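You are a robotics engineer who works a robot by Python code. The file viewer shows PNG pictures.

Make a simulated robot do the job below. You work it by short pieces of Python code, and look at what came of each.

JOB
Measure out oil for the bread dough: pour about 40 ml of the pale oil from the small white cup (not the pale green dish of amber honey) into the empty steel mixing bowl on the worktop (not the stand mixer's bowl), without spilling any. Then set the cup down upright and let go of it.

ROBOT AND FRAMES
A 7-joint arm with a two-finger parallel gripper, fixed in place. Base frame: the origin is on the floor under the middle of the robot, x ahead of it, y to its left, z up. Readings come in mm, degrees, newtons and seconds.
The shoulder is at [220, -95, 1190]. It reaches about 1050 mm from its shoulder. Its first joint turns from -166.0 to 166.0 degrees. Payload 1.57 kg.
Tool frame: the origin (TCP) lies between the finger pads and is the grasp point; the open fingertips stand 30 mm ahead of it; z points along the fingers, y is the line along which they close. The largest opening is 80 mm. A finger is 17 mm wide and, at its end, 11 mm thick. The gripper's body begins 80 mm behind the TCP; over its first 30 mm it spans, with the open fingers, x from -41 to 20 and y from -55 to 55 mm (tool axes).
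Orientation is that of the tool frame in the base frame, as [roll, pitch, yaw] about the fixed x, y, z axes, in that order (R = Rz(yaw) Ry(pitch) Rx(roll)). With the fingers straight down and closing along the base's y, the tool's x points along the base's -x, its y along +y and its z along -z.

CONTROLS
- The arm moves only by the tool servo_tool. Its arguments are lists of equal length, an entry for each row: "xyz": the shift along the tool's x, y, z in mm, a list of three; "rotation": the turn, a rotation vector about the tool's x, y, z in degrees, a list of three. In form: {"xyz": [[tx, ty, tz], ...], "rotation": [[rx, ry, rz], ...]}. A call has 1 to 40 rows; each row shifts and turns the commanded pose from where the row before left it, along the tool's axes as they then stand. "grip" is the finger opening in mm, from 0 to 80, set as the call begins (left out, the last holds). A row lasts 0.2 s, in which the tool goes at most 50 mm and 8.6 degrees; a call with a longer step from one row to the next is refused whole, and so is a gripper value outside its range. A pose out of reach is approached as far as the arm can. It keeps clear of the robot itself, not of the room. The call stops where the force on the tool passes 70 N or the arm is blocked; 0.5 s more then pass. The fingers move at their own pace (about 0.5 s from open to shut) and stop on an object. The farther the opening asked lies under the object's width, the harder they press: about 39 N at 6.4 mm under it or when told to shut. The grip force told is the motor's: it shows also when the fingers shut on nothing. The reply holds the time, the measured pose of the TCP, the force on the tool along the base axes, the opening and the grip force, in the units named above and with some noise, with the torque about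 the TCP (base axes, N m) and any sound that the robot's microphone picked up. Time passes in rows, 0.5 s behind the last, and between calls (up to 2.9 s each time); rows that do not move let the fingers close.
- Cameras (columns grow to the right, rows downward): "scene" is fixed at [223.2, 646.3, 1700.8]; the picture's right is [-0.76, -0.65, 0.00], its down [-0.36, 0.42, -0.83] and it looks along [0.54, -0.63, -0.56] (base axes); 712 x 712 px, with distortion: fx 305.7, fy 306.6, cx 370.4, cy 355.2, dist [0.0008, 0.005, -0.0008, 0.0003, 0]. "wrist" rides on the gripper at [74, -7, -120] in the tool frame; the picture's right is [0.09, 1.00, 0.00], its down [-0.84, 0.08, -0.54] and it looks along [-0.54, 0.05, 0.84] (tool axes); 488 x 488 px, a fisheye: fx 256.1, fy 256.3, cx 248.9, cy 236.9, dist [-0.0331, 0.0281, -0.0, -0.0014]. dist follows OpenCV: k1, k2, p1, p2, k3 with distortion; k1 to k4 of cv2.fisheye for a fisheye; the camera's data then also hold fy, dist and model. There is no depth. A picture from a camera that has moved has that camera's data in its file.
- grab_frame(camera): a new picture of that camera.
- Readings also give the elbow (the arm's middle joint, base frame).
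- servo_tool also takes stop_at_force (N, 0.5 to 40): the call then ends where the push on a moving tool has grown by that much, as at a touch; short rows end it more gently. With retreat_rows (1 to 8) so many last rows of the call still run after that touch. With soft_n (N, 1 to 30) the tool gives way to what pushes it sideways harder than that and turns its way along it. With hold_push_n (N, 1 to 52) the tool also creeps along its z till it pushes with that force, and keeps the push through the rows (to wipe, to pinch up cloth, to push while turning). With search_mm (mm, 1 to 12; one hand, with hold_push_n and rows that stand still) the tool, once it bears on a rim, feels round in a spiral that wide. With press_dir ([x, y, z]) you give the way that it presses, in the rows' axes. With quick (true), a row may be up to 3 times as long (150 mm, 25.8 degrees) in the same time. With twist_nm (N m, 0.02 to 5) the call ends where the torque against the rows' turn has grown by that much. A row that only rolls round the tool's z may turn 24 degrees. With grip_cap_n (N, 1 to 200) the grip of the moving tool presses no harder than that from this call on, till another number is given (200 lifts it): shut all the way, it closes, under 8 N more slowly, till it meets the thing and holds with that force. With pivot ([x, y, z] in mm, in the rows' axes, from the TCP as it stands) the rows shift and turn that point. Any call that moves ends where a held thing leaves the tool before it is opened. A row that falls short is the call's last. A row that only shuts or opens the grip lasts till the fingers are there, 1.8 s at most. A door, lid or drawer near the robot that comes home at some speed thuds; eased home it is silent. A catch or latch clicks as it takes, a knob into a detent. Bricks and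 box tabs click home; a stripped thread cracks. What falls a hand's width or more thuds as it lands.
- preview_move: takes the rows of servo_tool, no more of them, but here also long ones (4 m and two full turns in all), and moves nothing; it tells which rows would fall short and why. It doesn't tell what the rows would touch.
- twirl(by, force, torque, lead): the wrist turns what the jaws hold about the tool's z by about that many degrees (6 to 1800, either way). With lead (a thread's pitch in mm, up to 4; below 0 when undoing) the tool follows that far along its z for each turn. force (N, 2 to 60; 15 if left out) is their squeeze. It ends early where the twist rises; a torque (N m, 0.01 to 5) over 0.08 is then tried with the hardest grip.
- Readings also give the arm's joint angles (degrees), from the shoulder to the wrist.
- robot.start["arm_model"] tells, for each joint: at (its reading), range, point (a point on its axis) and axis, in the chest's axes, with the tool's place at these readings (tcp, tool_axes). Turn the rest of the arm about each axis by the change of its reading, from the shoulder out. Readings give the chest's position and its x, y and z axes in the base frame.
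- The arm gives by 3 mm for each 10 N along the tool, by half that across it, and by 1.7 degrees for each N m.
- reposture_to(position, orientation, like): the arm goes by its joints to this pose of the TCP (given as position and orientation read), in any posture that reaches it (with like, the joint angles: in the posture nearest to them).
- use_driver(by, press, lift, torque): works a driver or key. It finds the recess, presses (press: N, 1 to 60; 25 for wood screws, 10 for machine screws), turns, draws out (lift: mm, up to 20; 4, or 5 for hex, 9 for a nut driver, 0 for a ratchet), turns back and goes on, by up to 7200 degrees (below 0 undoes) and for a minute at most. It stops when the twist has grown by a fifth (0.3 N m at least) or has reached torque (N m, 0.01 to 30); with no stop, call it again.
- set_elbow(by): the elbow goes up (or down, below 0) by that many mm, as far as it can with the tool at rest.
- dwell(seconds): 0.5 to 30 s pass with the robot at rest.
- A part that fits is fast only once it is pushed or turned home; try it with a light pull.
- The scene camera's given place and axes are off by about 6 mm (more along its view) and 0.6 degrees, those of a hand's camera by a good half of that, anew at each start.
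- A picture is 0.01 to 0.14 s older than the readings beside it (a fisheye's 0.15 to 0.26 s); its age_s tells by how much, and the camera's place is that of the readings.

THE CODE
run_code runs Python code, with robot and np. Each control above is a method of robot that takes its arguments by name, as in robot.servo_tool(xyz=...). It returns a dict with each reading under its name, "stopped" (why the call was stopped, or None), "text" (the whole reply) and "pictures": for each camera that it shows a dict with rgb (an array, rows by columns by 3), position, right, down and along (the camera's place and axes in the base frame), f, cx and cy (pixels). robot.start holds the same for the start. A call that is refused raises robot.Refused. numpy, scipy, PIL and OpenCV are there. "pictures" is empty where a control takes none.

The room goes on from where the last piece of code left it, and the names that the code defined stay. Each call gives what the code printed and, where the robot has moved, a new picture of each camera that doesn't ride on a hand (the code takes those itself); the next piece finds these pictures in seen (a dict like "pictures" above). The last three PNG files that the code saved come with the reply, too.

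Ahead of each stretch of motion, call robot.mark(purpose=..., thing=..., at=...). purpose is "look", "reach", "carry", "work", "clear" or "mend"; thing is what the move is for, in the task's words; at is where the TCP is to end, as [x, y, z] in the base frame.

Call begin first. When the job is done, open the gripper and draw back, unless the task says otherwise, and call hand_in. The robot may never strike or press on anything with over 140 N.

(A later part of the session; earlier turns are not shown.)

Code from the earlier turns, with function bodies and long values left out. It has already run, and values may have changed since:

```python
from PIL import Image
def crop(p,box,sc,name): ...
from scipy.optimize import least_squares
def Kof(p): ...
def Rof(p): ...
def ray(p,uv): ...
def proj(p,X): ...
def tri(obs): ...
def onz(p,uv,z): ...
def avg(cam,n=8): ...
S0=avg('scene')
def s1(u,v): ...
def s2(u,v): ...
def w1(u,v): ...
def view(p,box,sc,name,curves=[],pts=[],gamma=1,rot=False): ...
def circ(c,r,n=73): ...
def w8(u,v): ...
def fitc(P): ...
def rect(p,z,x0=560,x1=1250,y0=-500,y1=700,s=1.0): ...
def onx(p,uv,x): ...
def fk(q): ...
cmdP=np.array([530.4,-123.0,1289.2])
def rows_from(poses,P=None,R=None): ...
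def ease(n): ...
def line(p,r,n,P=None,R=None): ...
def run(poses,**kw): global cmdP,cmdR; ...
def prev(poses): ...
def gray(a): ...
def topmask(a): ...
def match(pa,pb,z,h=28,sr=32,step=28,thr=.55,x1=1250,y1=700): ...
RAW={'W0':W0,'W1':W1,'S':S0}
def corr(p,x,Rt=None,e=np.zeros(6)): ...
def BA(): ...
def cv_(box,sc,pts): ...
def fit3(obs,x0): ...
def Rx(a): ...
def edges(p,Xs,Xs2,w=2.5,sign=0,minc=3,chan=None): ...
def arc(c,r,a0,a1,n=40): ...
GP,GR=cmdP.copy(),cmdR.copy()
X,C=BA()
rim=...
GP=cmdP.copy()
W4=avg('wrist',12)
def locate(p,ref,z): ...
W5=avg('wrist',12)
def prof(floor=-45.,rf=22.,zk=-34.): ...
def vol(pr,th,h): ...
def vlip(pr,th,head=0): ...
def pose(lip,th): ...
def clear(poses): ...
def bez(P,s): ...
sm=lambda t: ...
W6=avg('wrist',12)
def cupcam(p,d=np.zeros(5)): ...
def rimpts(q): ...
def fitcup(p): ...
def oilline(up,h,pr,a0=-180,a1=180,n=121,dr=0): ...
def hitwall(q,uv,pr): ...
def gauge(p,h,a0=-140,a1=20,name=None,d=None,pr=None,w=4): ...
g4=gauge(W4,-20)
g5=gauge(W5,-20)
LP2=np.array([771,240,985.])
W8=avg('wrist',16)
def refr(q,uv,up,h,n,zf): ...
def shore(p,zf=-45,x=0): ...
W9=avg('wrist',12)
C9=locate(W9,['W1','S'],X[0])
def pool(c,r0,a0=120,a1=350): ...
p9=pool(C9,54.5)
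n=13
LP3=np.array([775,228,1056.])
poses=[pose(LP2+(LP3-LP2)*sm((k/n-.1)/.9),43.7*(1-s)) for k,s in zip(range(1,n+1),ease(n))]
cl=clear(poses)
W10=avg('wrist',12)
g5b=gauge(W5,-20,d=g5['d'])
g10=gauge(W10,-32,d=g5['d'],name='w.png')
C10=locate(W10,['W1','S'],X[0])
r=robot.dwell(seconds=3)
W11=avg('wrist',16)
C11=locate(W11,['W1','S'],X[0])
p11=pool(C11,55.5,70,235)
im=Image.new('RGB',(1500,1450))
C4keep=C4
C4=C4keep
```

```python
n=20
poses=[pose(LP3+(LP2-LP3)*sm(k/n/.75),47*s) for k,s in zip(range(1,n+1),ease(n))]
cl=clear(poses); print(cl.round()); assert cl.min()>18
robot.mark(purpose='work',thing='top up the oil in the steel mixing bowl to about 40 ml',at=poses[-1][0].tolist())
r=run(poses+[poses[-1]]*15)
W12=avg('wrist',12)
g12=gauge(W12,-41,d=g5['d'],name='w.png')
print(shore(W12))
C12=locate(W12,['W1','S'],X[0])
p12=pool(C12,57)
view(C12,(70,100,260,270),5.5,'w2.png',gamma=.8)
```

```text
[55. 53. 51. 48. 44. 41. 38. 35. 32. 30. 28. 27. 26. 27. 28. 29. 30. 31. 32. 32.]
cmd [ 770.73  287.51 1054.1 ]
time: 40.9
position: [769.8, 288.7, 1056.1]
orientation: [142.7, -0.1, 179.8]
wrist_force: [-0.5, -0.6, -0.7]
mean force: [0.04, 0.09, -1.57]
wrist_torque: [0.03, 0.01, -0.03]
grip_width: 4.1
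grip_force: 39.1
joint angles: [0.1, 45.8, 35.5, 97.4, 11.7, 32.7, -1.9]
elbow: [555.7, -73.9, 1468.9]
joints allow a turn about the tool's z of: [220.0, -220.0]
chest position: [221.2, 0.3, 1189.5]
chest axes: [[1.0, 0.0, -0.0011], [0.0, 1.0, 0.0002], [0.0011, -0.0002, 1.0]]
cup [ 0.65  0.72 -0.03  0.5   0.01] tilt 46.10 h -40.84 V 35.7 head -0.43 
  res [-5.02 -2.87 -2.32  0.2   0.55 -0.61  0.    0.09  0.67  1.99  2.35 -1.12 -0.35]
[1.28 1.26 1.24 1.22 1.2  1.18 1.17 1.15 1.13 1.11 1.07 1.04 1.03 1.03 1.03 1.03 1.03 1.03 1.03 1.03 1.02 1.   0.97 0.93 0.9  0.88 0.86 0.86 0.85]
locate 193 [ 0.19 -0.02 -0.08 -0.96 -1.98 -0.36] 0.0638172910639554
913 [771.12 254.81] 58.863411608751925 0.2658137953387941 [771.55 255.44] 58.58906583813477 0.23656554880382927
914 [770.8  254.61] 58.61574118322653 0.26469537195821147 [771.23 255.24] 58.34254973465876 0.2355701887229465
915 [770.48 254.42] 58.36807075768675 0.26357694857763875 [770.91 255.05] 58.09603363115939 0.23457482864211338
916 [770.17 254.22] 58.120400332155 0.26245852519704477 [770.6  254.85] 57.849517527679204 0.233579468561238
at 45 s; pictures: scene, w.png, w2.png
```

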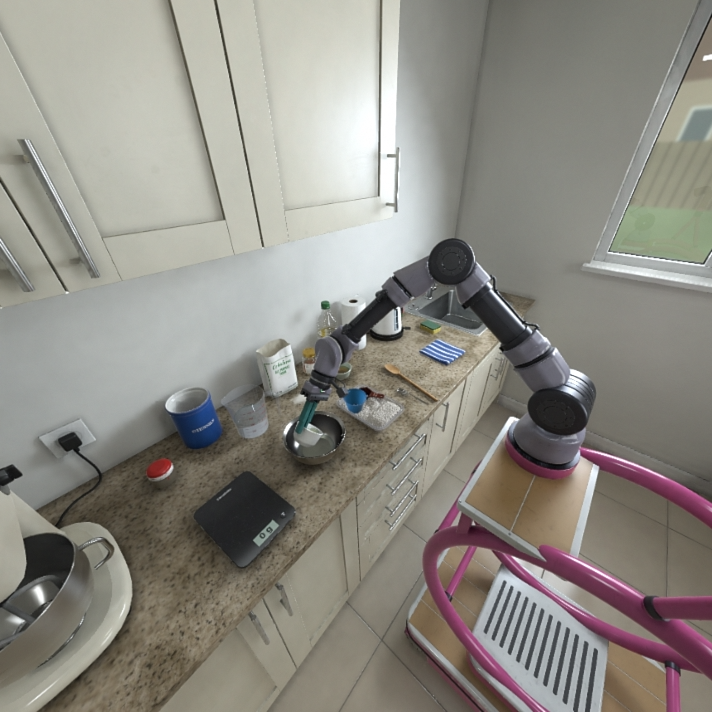

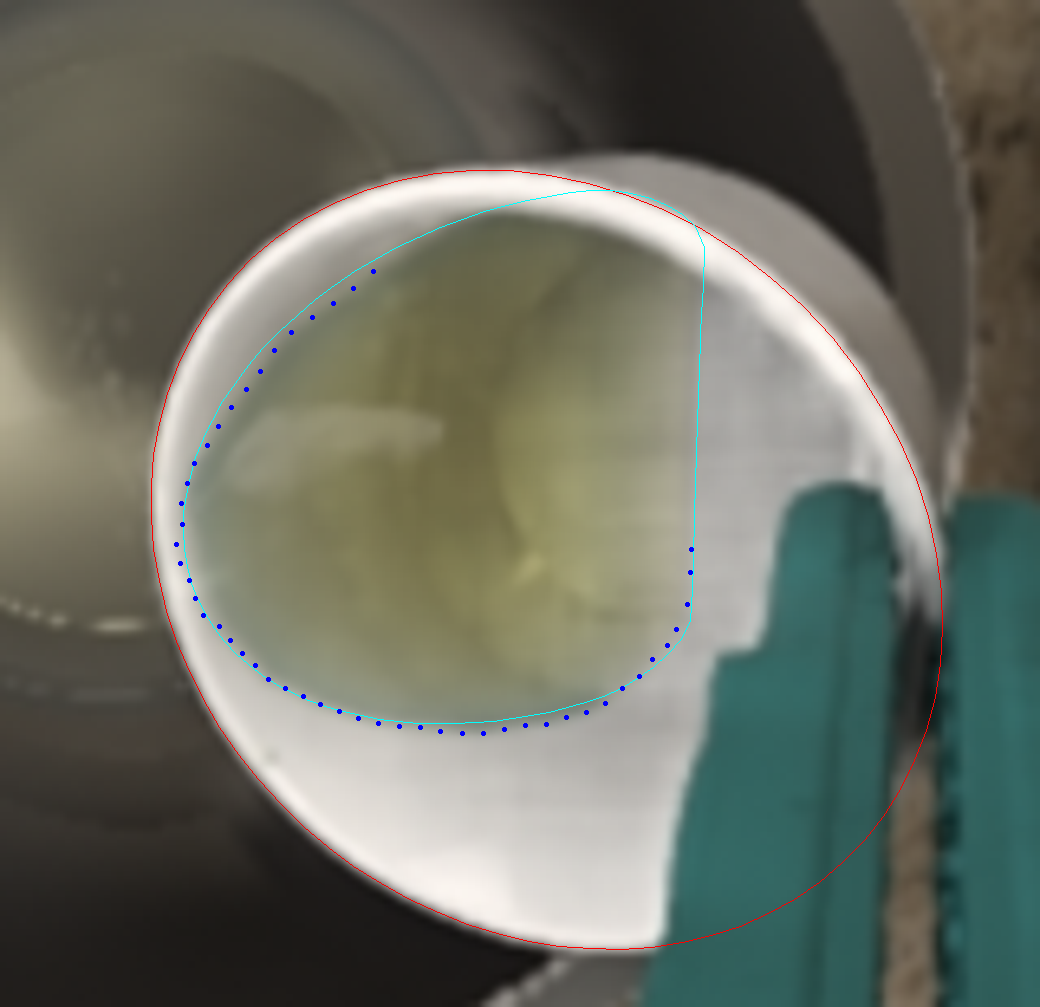

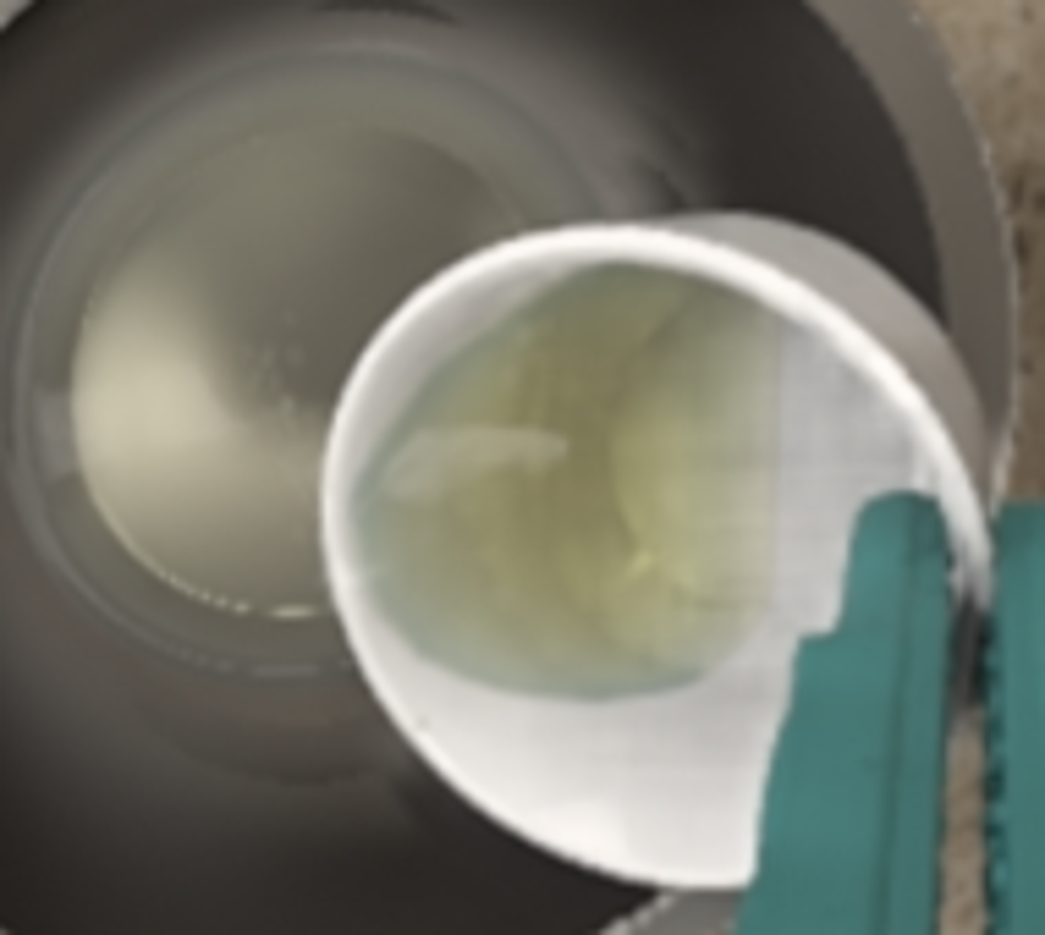

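```python
n=13
poses=[pose(LP2+(LP3-LP2)*sm((k/n-.1)/.9),47*(1-s)) for k,s in zip(range(1,n+1),ease(n))]
cl=clear(poses); assert cl.min()>18
robot.mark(purpose='work',thing='end the pour: right the white cup over the steel mixing bowl',at=poses[-1][0].tolist())
r=run(poses+[poses[-1]]*6)
W13=avg('wrist',12)
g13=gauge(W13,-31.5,name='w.png')
print('poured',84.6-g13['V'])
C13=locate(W13,['W1','S'],X[0])
p13=pool(C13,56.5,70,235)
view(C13,(0,0,488,488),2.2,'w2.png',gamma=.9)
```

```text
cmd [ 774.73  310.94 1068.37]
time: 48.6
position: [775.3, 313.6, 1068.6]
orientation: [-170.7, -0.3, 179.8]
wrist_force: [0.3, 0.2, -1.6]
mean force: [0.17, -0.13, -1.33]
wrist_torque: [0.04, 0.0, -0.01]
grip_width: 4.1
grip_force: 38.4
joint angles: [-39.1, 48.9, -0.8, 70.3, -29.6, 79.2, 19.4]
elbow: [494.2, 127.9, 1443.8]
joints allow a turn about the tool's z of: [240.0, -210.0]
chest position: [221.2, 1.0, 1189.5]
chest axes: [[1.0, 0.0, -0.0011], [0.0, 1.0, -0.0004], [0.0011, 0.0004, 1.0]]
cup [ 0.79  0.64 -0.2   0.48  0.24] tilt 0.47 h -31.85 V 43.7 head -31.53 
  res [-1.49 -0.21  0.   -0.14 -2.79  0.24 -0.34  0.   -0.    0.    0.  ]
poured 40.925925504663404
locate 575 [ 0.06  0.06  0.03  0.91  1.46 -0.09] 0.07354890796214875
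913 [771.03 254.13] 57.636410643778596 0.24363520679198053 [771.39 253.75] 57.94105277127289 0.18071455825317997
914 [770.78 254.39] 57.42973589194085 0.24276157074596705 [771.14 254.02] 57.733285622538304 0.18006654537275574
915 [770.53 254.66] 57.223061140118816 0.24188793469994838 [770.89 254.29] 57.525518473806706 0.17941853249230807
916 [770.28 254.93] 57.016386388286115 0.2410142986539313 [770.64 254.56] 57.31775132507907 0.1787705196118695
at 49 s; pictures: scene, w.png, w2.png
```

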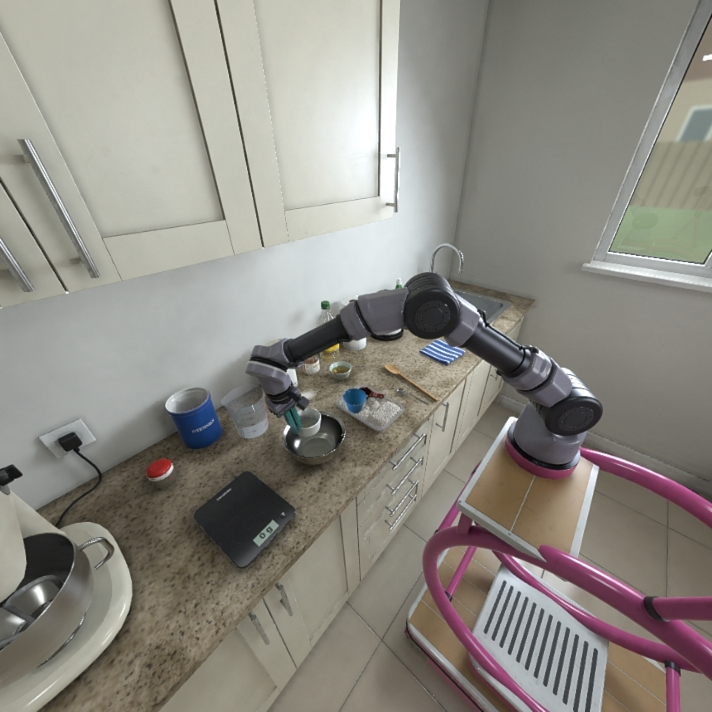

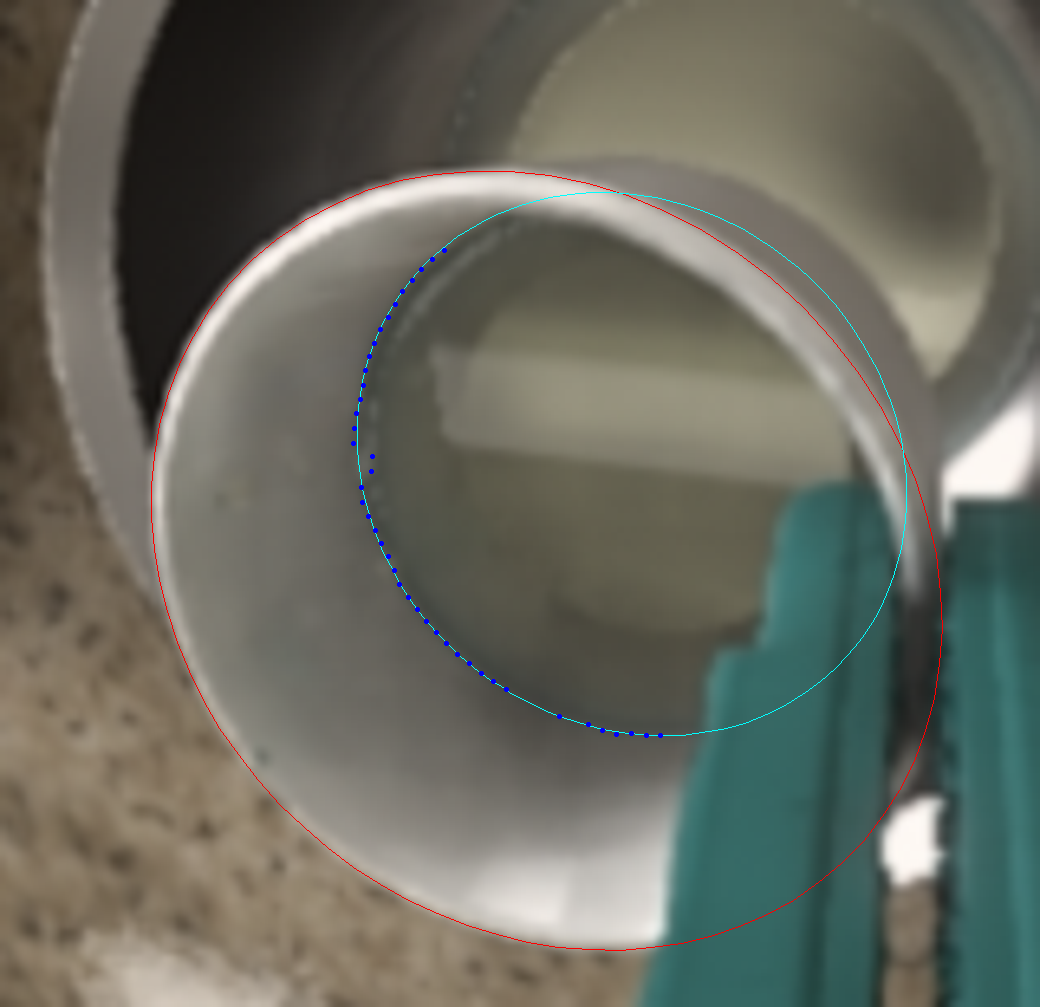

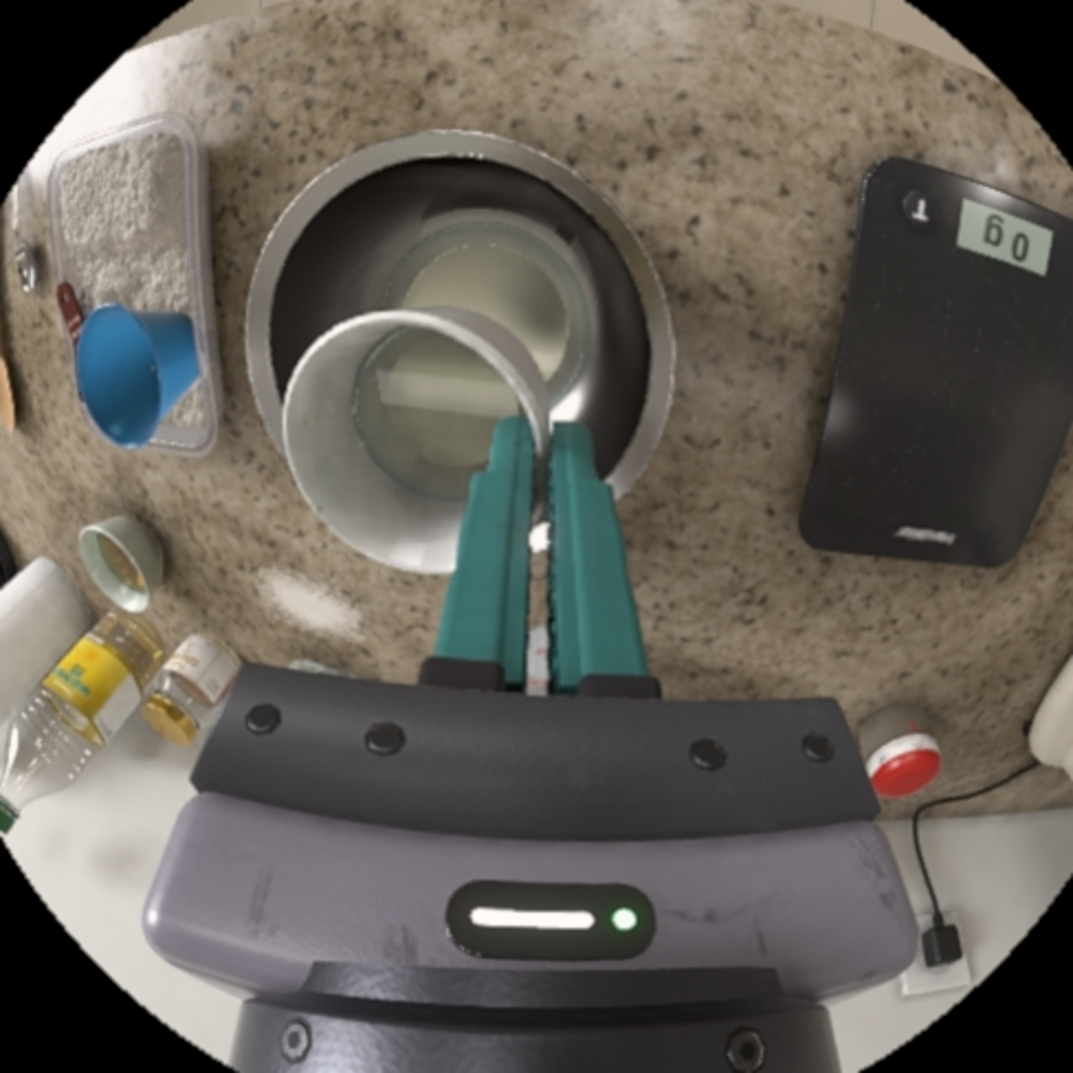

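```python
P0=cmdP.copy(); P3=GP+np.array([0,0,8.])
poses=[(bez([P0,[870,200,1082],[GP[0]-3,GP[1]+2,1075],P3],s),GR) for s in ease(18)]
cl=clear(poses); print(cl.round()); assert cl.min()>17
robot.mark(purpose='carry',thing='small white cup, back to its place on the worktop',at=GP.tolist())
r=run(poses)
assert r['stopped'] is None
r=run([(GP+np.array([0,0,z]),GR) for z in (6,4,2.5,1.3,.3,-.6,-1.4,-2)],stop_at_force=3)
W14=avg('wrist',8)
C14=locate(W14,['W3'],X[0]); print(C14['position']-C4['position'])
view(W14,(0,0,488,488),2.2,'w.png')
```

```text
[ 57.  56.  46.  33.  26.  26.  31.  49.  72.  95. 114. 129. 141. 148. 153. 155. 157. 157.]
cmd [978.32  90.94 976.73]
time: 52.7
position: [977.5, 91.3, 977.6]
orientation: [-170.4, -0.1, 179.8]
wrist_force: [0.7, -0.2, -1.7]
wrist_torque: [0.05, -0.01, -0.01]
grip_width: 4.1
grip_force: 39.2
joint angles: [-17.6, 68.1, -2.8, 45.0, -30.8, 82.8, -4.6]
elbow: [619.6, 29.2, 1317.3]
joints allow a turn about the tool's z of: [210.0, -170.0]
chest position: [221.5, 0.4, 1189.4]
chest axes: [[1.0, 0.0, -0.0013], [0.0, 1.0, 0.0], [0.0013, 0.0, 1.0]]
cmd [978.32  90.94 966.73]
time: 55.1
position: [977.8, 92.8, 970.2]
orientation: [-170.4, 0.0, 179.8]
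wrist_force: [-0.4, -0.9, -1.4]
wrist_torque: [0.05, 0.01, 0.0]
grip_width: 4.1
grip_force: 39.1
joint angles: [-17.5, 68.7, -2.8, 44.9, -30.6, 82.0, -4.2]
elbow: [621.1, 28.6, 1314.0]
joints allow a turn about the tool's z of: [200.0, -170.0]
chest position: [221.4, 0.4, 1189.4]
chest axes: [[1.0, 0.0, -0.0013], [0.0, 1.0, 0.0], [0.0013, 0.0, 1.0]]
stopped in row 8: the force on the tool changed by as much as was asked; the commanded pose now lies on the row's line, as far along as the tool got
locate 250 [ 0.05 -0.02 -0.06 -0.84 -0.25 -1.26] 0.03644581429614391
[-0.14  0.35  0.06]
at 55 s; pictures: scene, w.png
```

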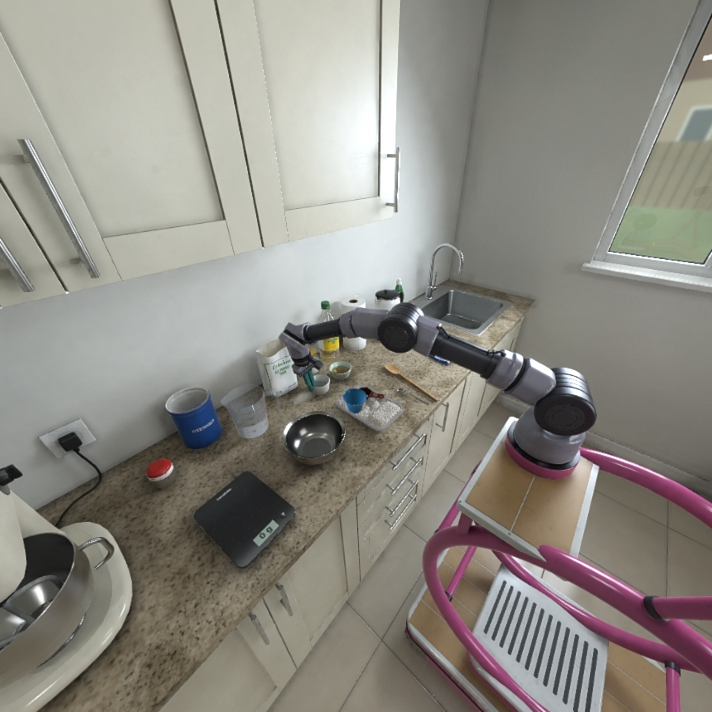

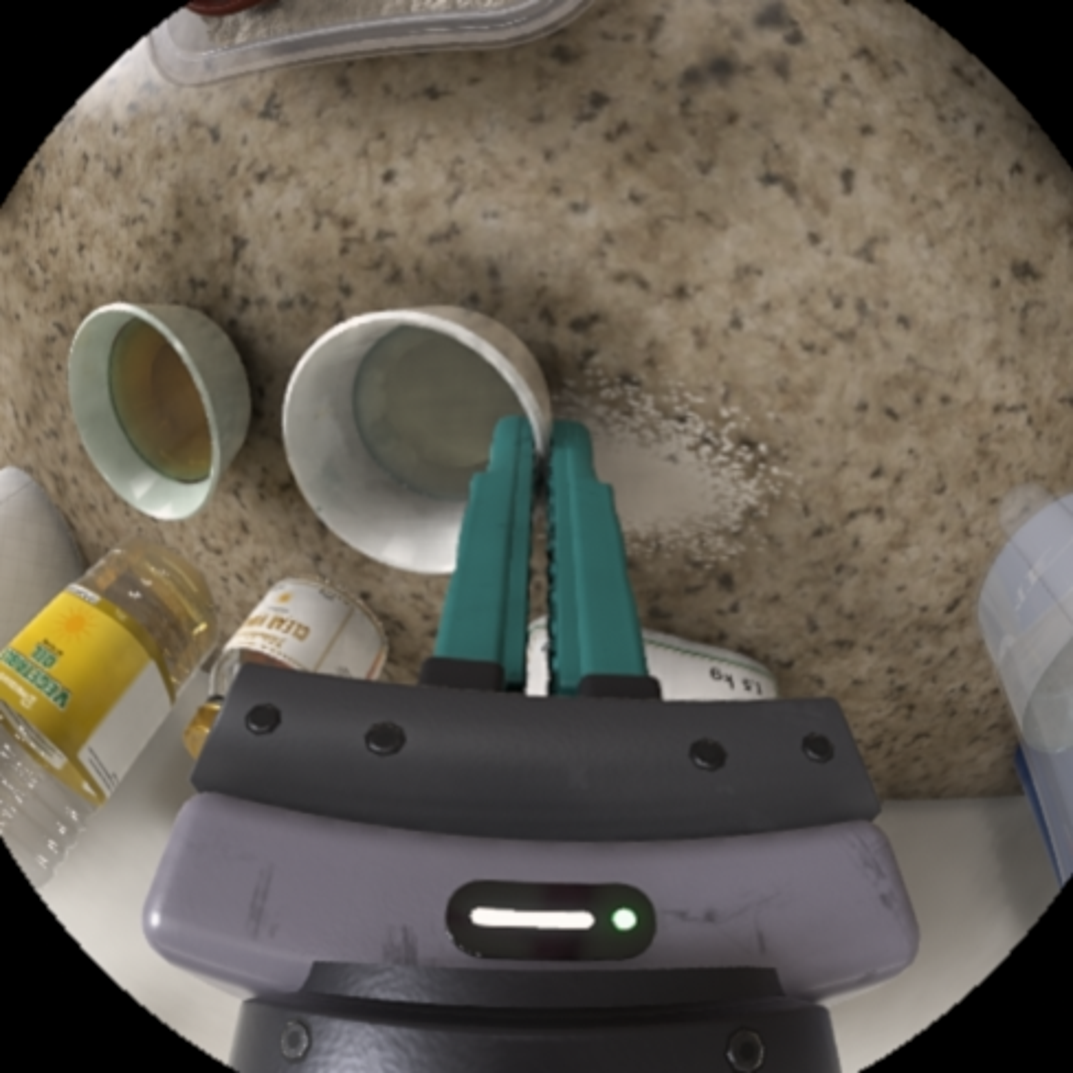

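```python
cmdP=GP.copy()
PE=np.array([865,75,1125.])
robot.mark(purpose='clear',thing='small white cup',at=PE.tolist())
r=run([(cmdP,GR)],grip=40)
assert r['grip_width']>35
P0=cmdP.copy()
r=run([(bez([P0,P0-GR[:,2]*95,[935,95,1110],PE],s),Rx(9.5*sm((s-.25)/.75))@GR) for s in ease(11)])
W15=avg('wrist',8); S15=avg('scene',8)
view(W15,(0,0,488,488),2.2,'w.png')
im=Image.new('RGB',(1560,840)); im.paste(view(S0,(180,290,440,570),3,None),(0,0)); im.paste(view(S15,(180,290,440,570),3,None),(780,0)); im.save('s.png')
C15=locate(W15,['W1'],X[0])
view(C15,(180,170,300,290),8,'w2.png',curves=[(circ(rim,rim[3]),'red')])
p15=pool(C15,57,-30,210)
for k in (0,1): print(fit3([(C13,p13[k]),(C15,p15[k])],[770,254,915,57]))
```

```text
cmd [978.32  90.94 968.73]
time: 55.8
position: [977.7, 92.4, 969.8]
orientation: [-170.4, -0.1, 179.8]
wrist_force: [0.4, -0.1, 0.4]
mean force: [-0.04, 0.45, -0.17]
wrist_torque: [-0.01, 0.0, 0.02]
grip_width: 40.1
grip_force: 0.0
joint angles: [-17.5, 68.7, -2.8, 44.9, -30.6, 82.0, -4.3]
elbow: [621.1, 28.6, 1314.0]
joints allow a turn about the tool's z of: [200.0, -170.0]
chest position: [221.3, 0.5, 1189.5]
chest axes: [[1.0, 0.0, -0.0012], [0.0, 1.0, 0.0], [0.0012, 0.0, 1.0]]
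cmd [ 865.   75. 1125.]
time: 58.5
position: [863.1, 77.2, 1125.0]
orientation: [-180.0, 0.0, 180.0]
wrist_force: [-0.2, 0.6, 0.2]
wrist_torque: [-0.01, 0.0, -0.02]
grip_width: 40.1
grip_force: 0.1
joint angles: [-13.9, 39.2, 1.8, 79.4, -21.3, 72.1, -4.1]
elbow: [516.3, -20.2, 1500.1]
joints allow a turn about the tool's z of: [270.0, -190.0]
chest position: [221.2, 0.3, 1189.5]
chest axes: [[1.0, 0.0, -0.0011], [0.0, 1.0, 0.0002], [0.0011, -0.0002, 1.0]]
locate 491 [ 0.09 -0.08  0.01  1.06 -0.75 -0.14] 0.027017461212352604
913 [770.69 255.75] 57.74310341346062 0.495682495848255 [769.96 256.21] 56.82350845255244 0.5106203921709384
914 [770.75 255.2 ] 57.57097851434912 0.4942049289260912 [770.02 255.66] 56.65412474987925 0.5090982972662583
915 [770.8  254.65] 57.39885361524547 0.49272736200393114 [770.08 255.11] 56.48474104722822 0.5075762023615933
916 [770.86 254.1 ] 57.22672871612768 0.49124979508177946 [770.14 254.56] 56.31535734455052 0.5060541074569096
(array([770.76, 254.59, 915.04,  57.39]), np.float64(0.2813372248211987))
(array([770.19, 254.61, 915.12,  56.89]), np.float64(0.3122272877828518))
at 58 s; pictures: scene, w.png, s.png, w2.png
```

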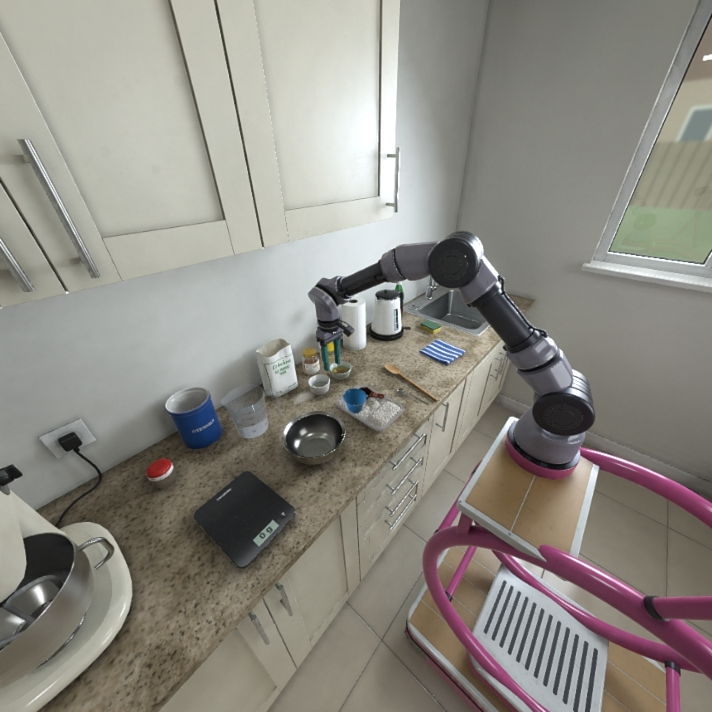

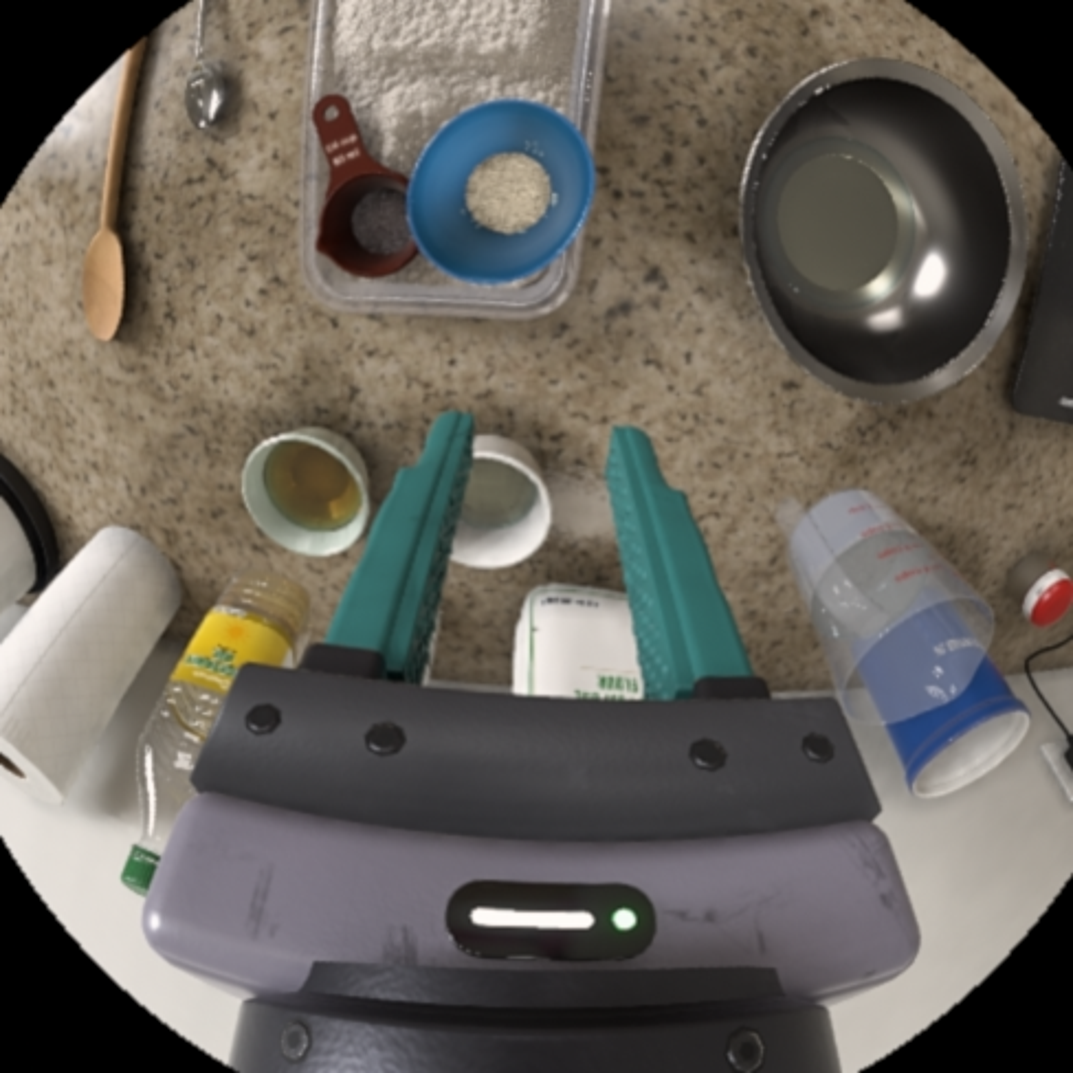

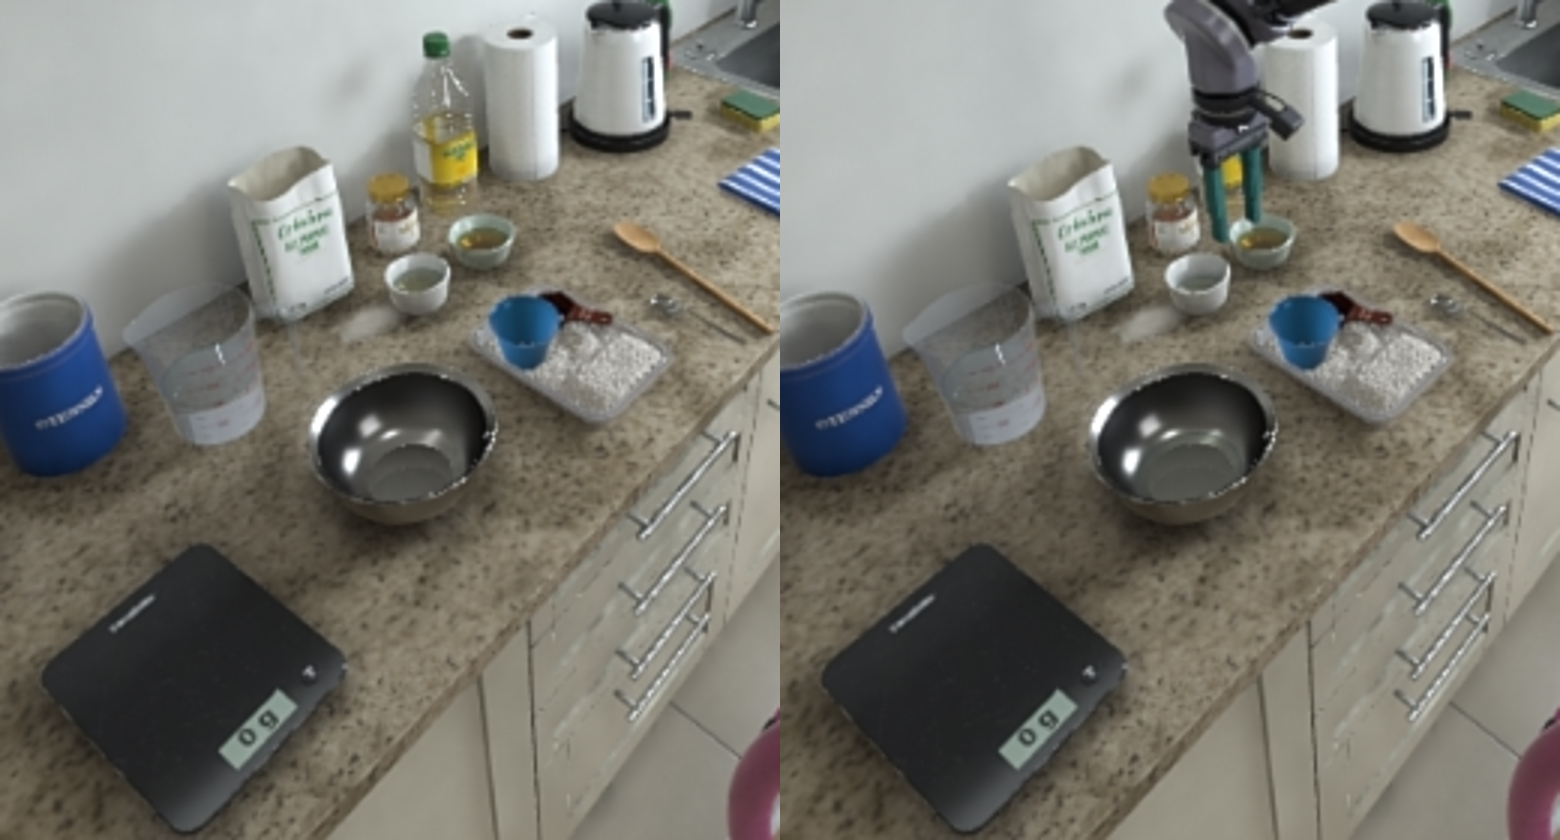

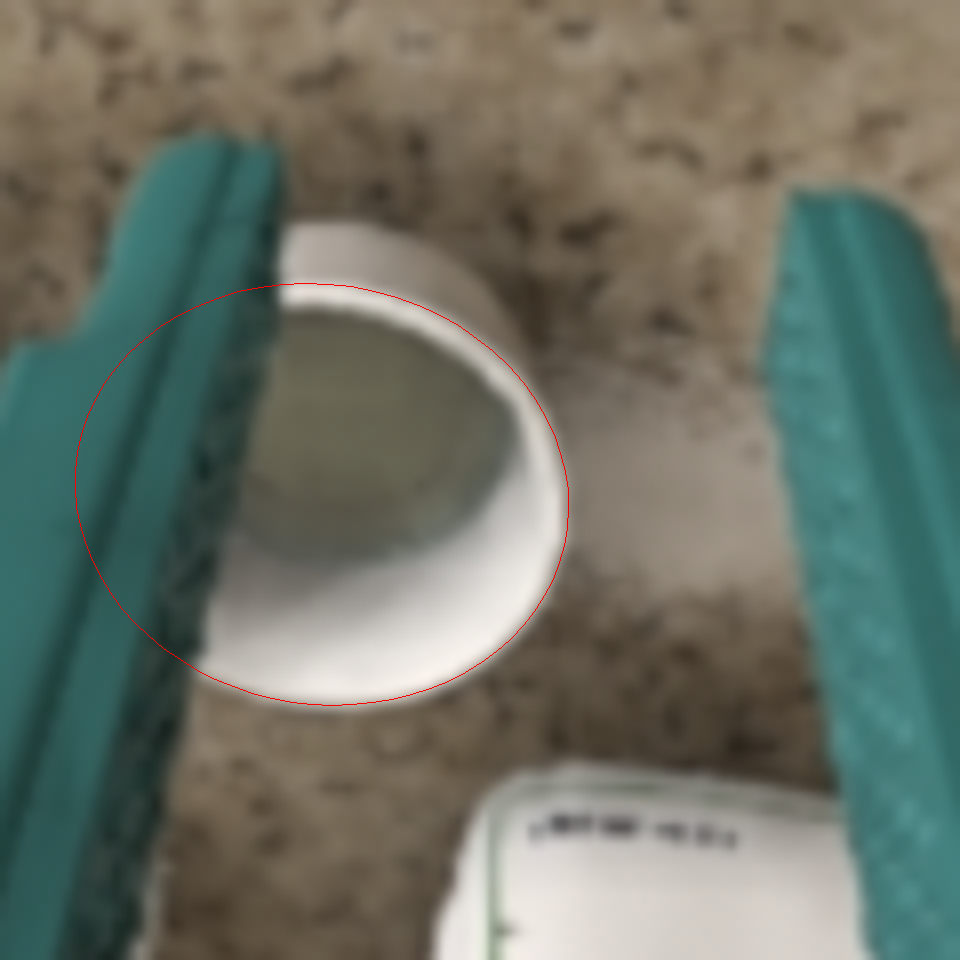

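Request:
hand_in()

```text
Handed in.
```

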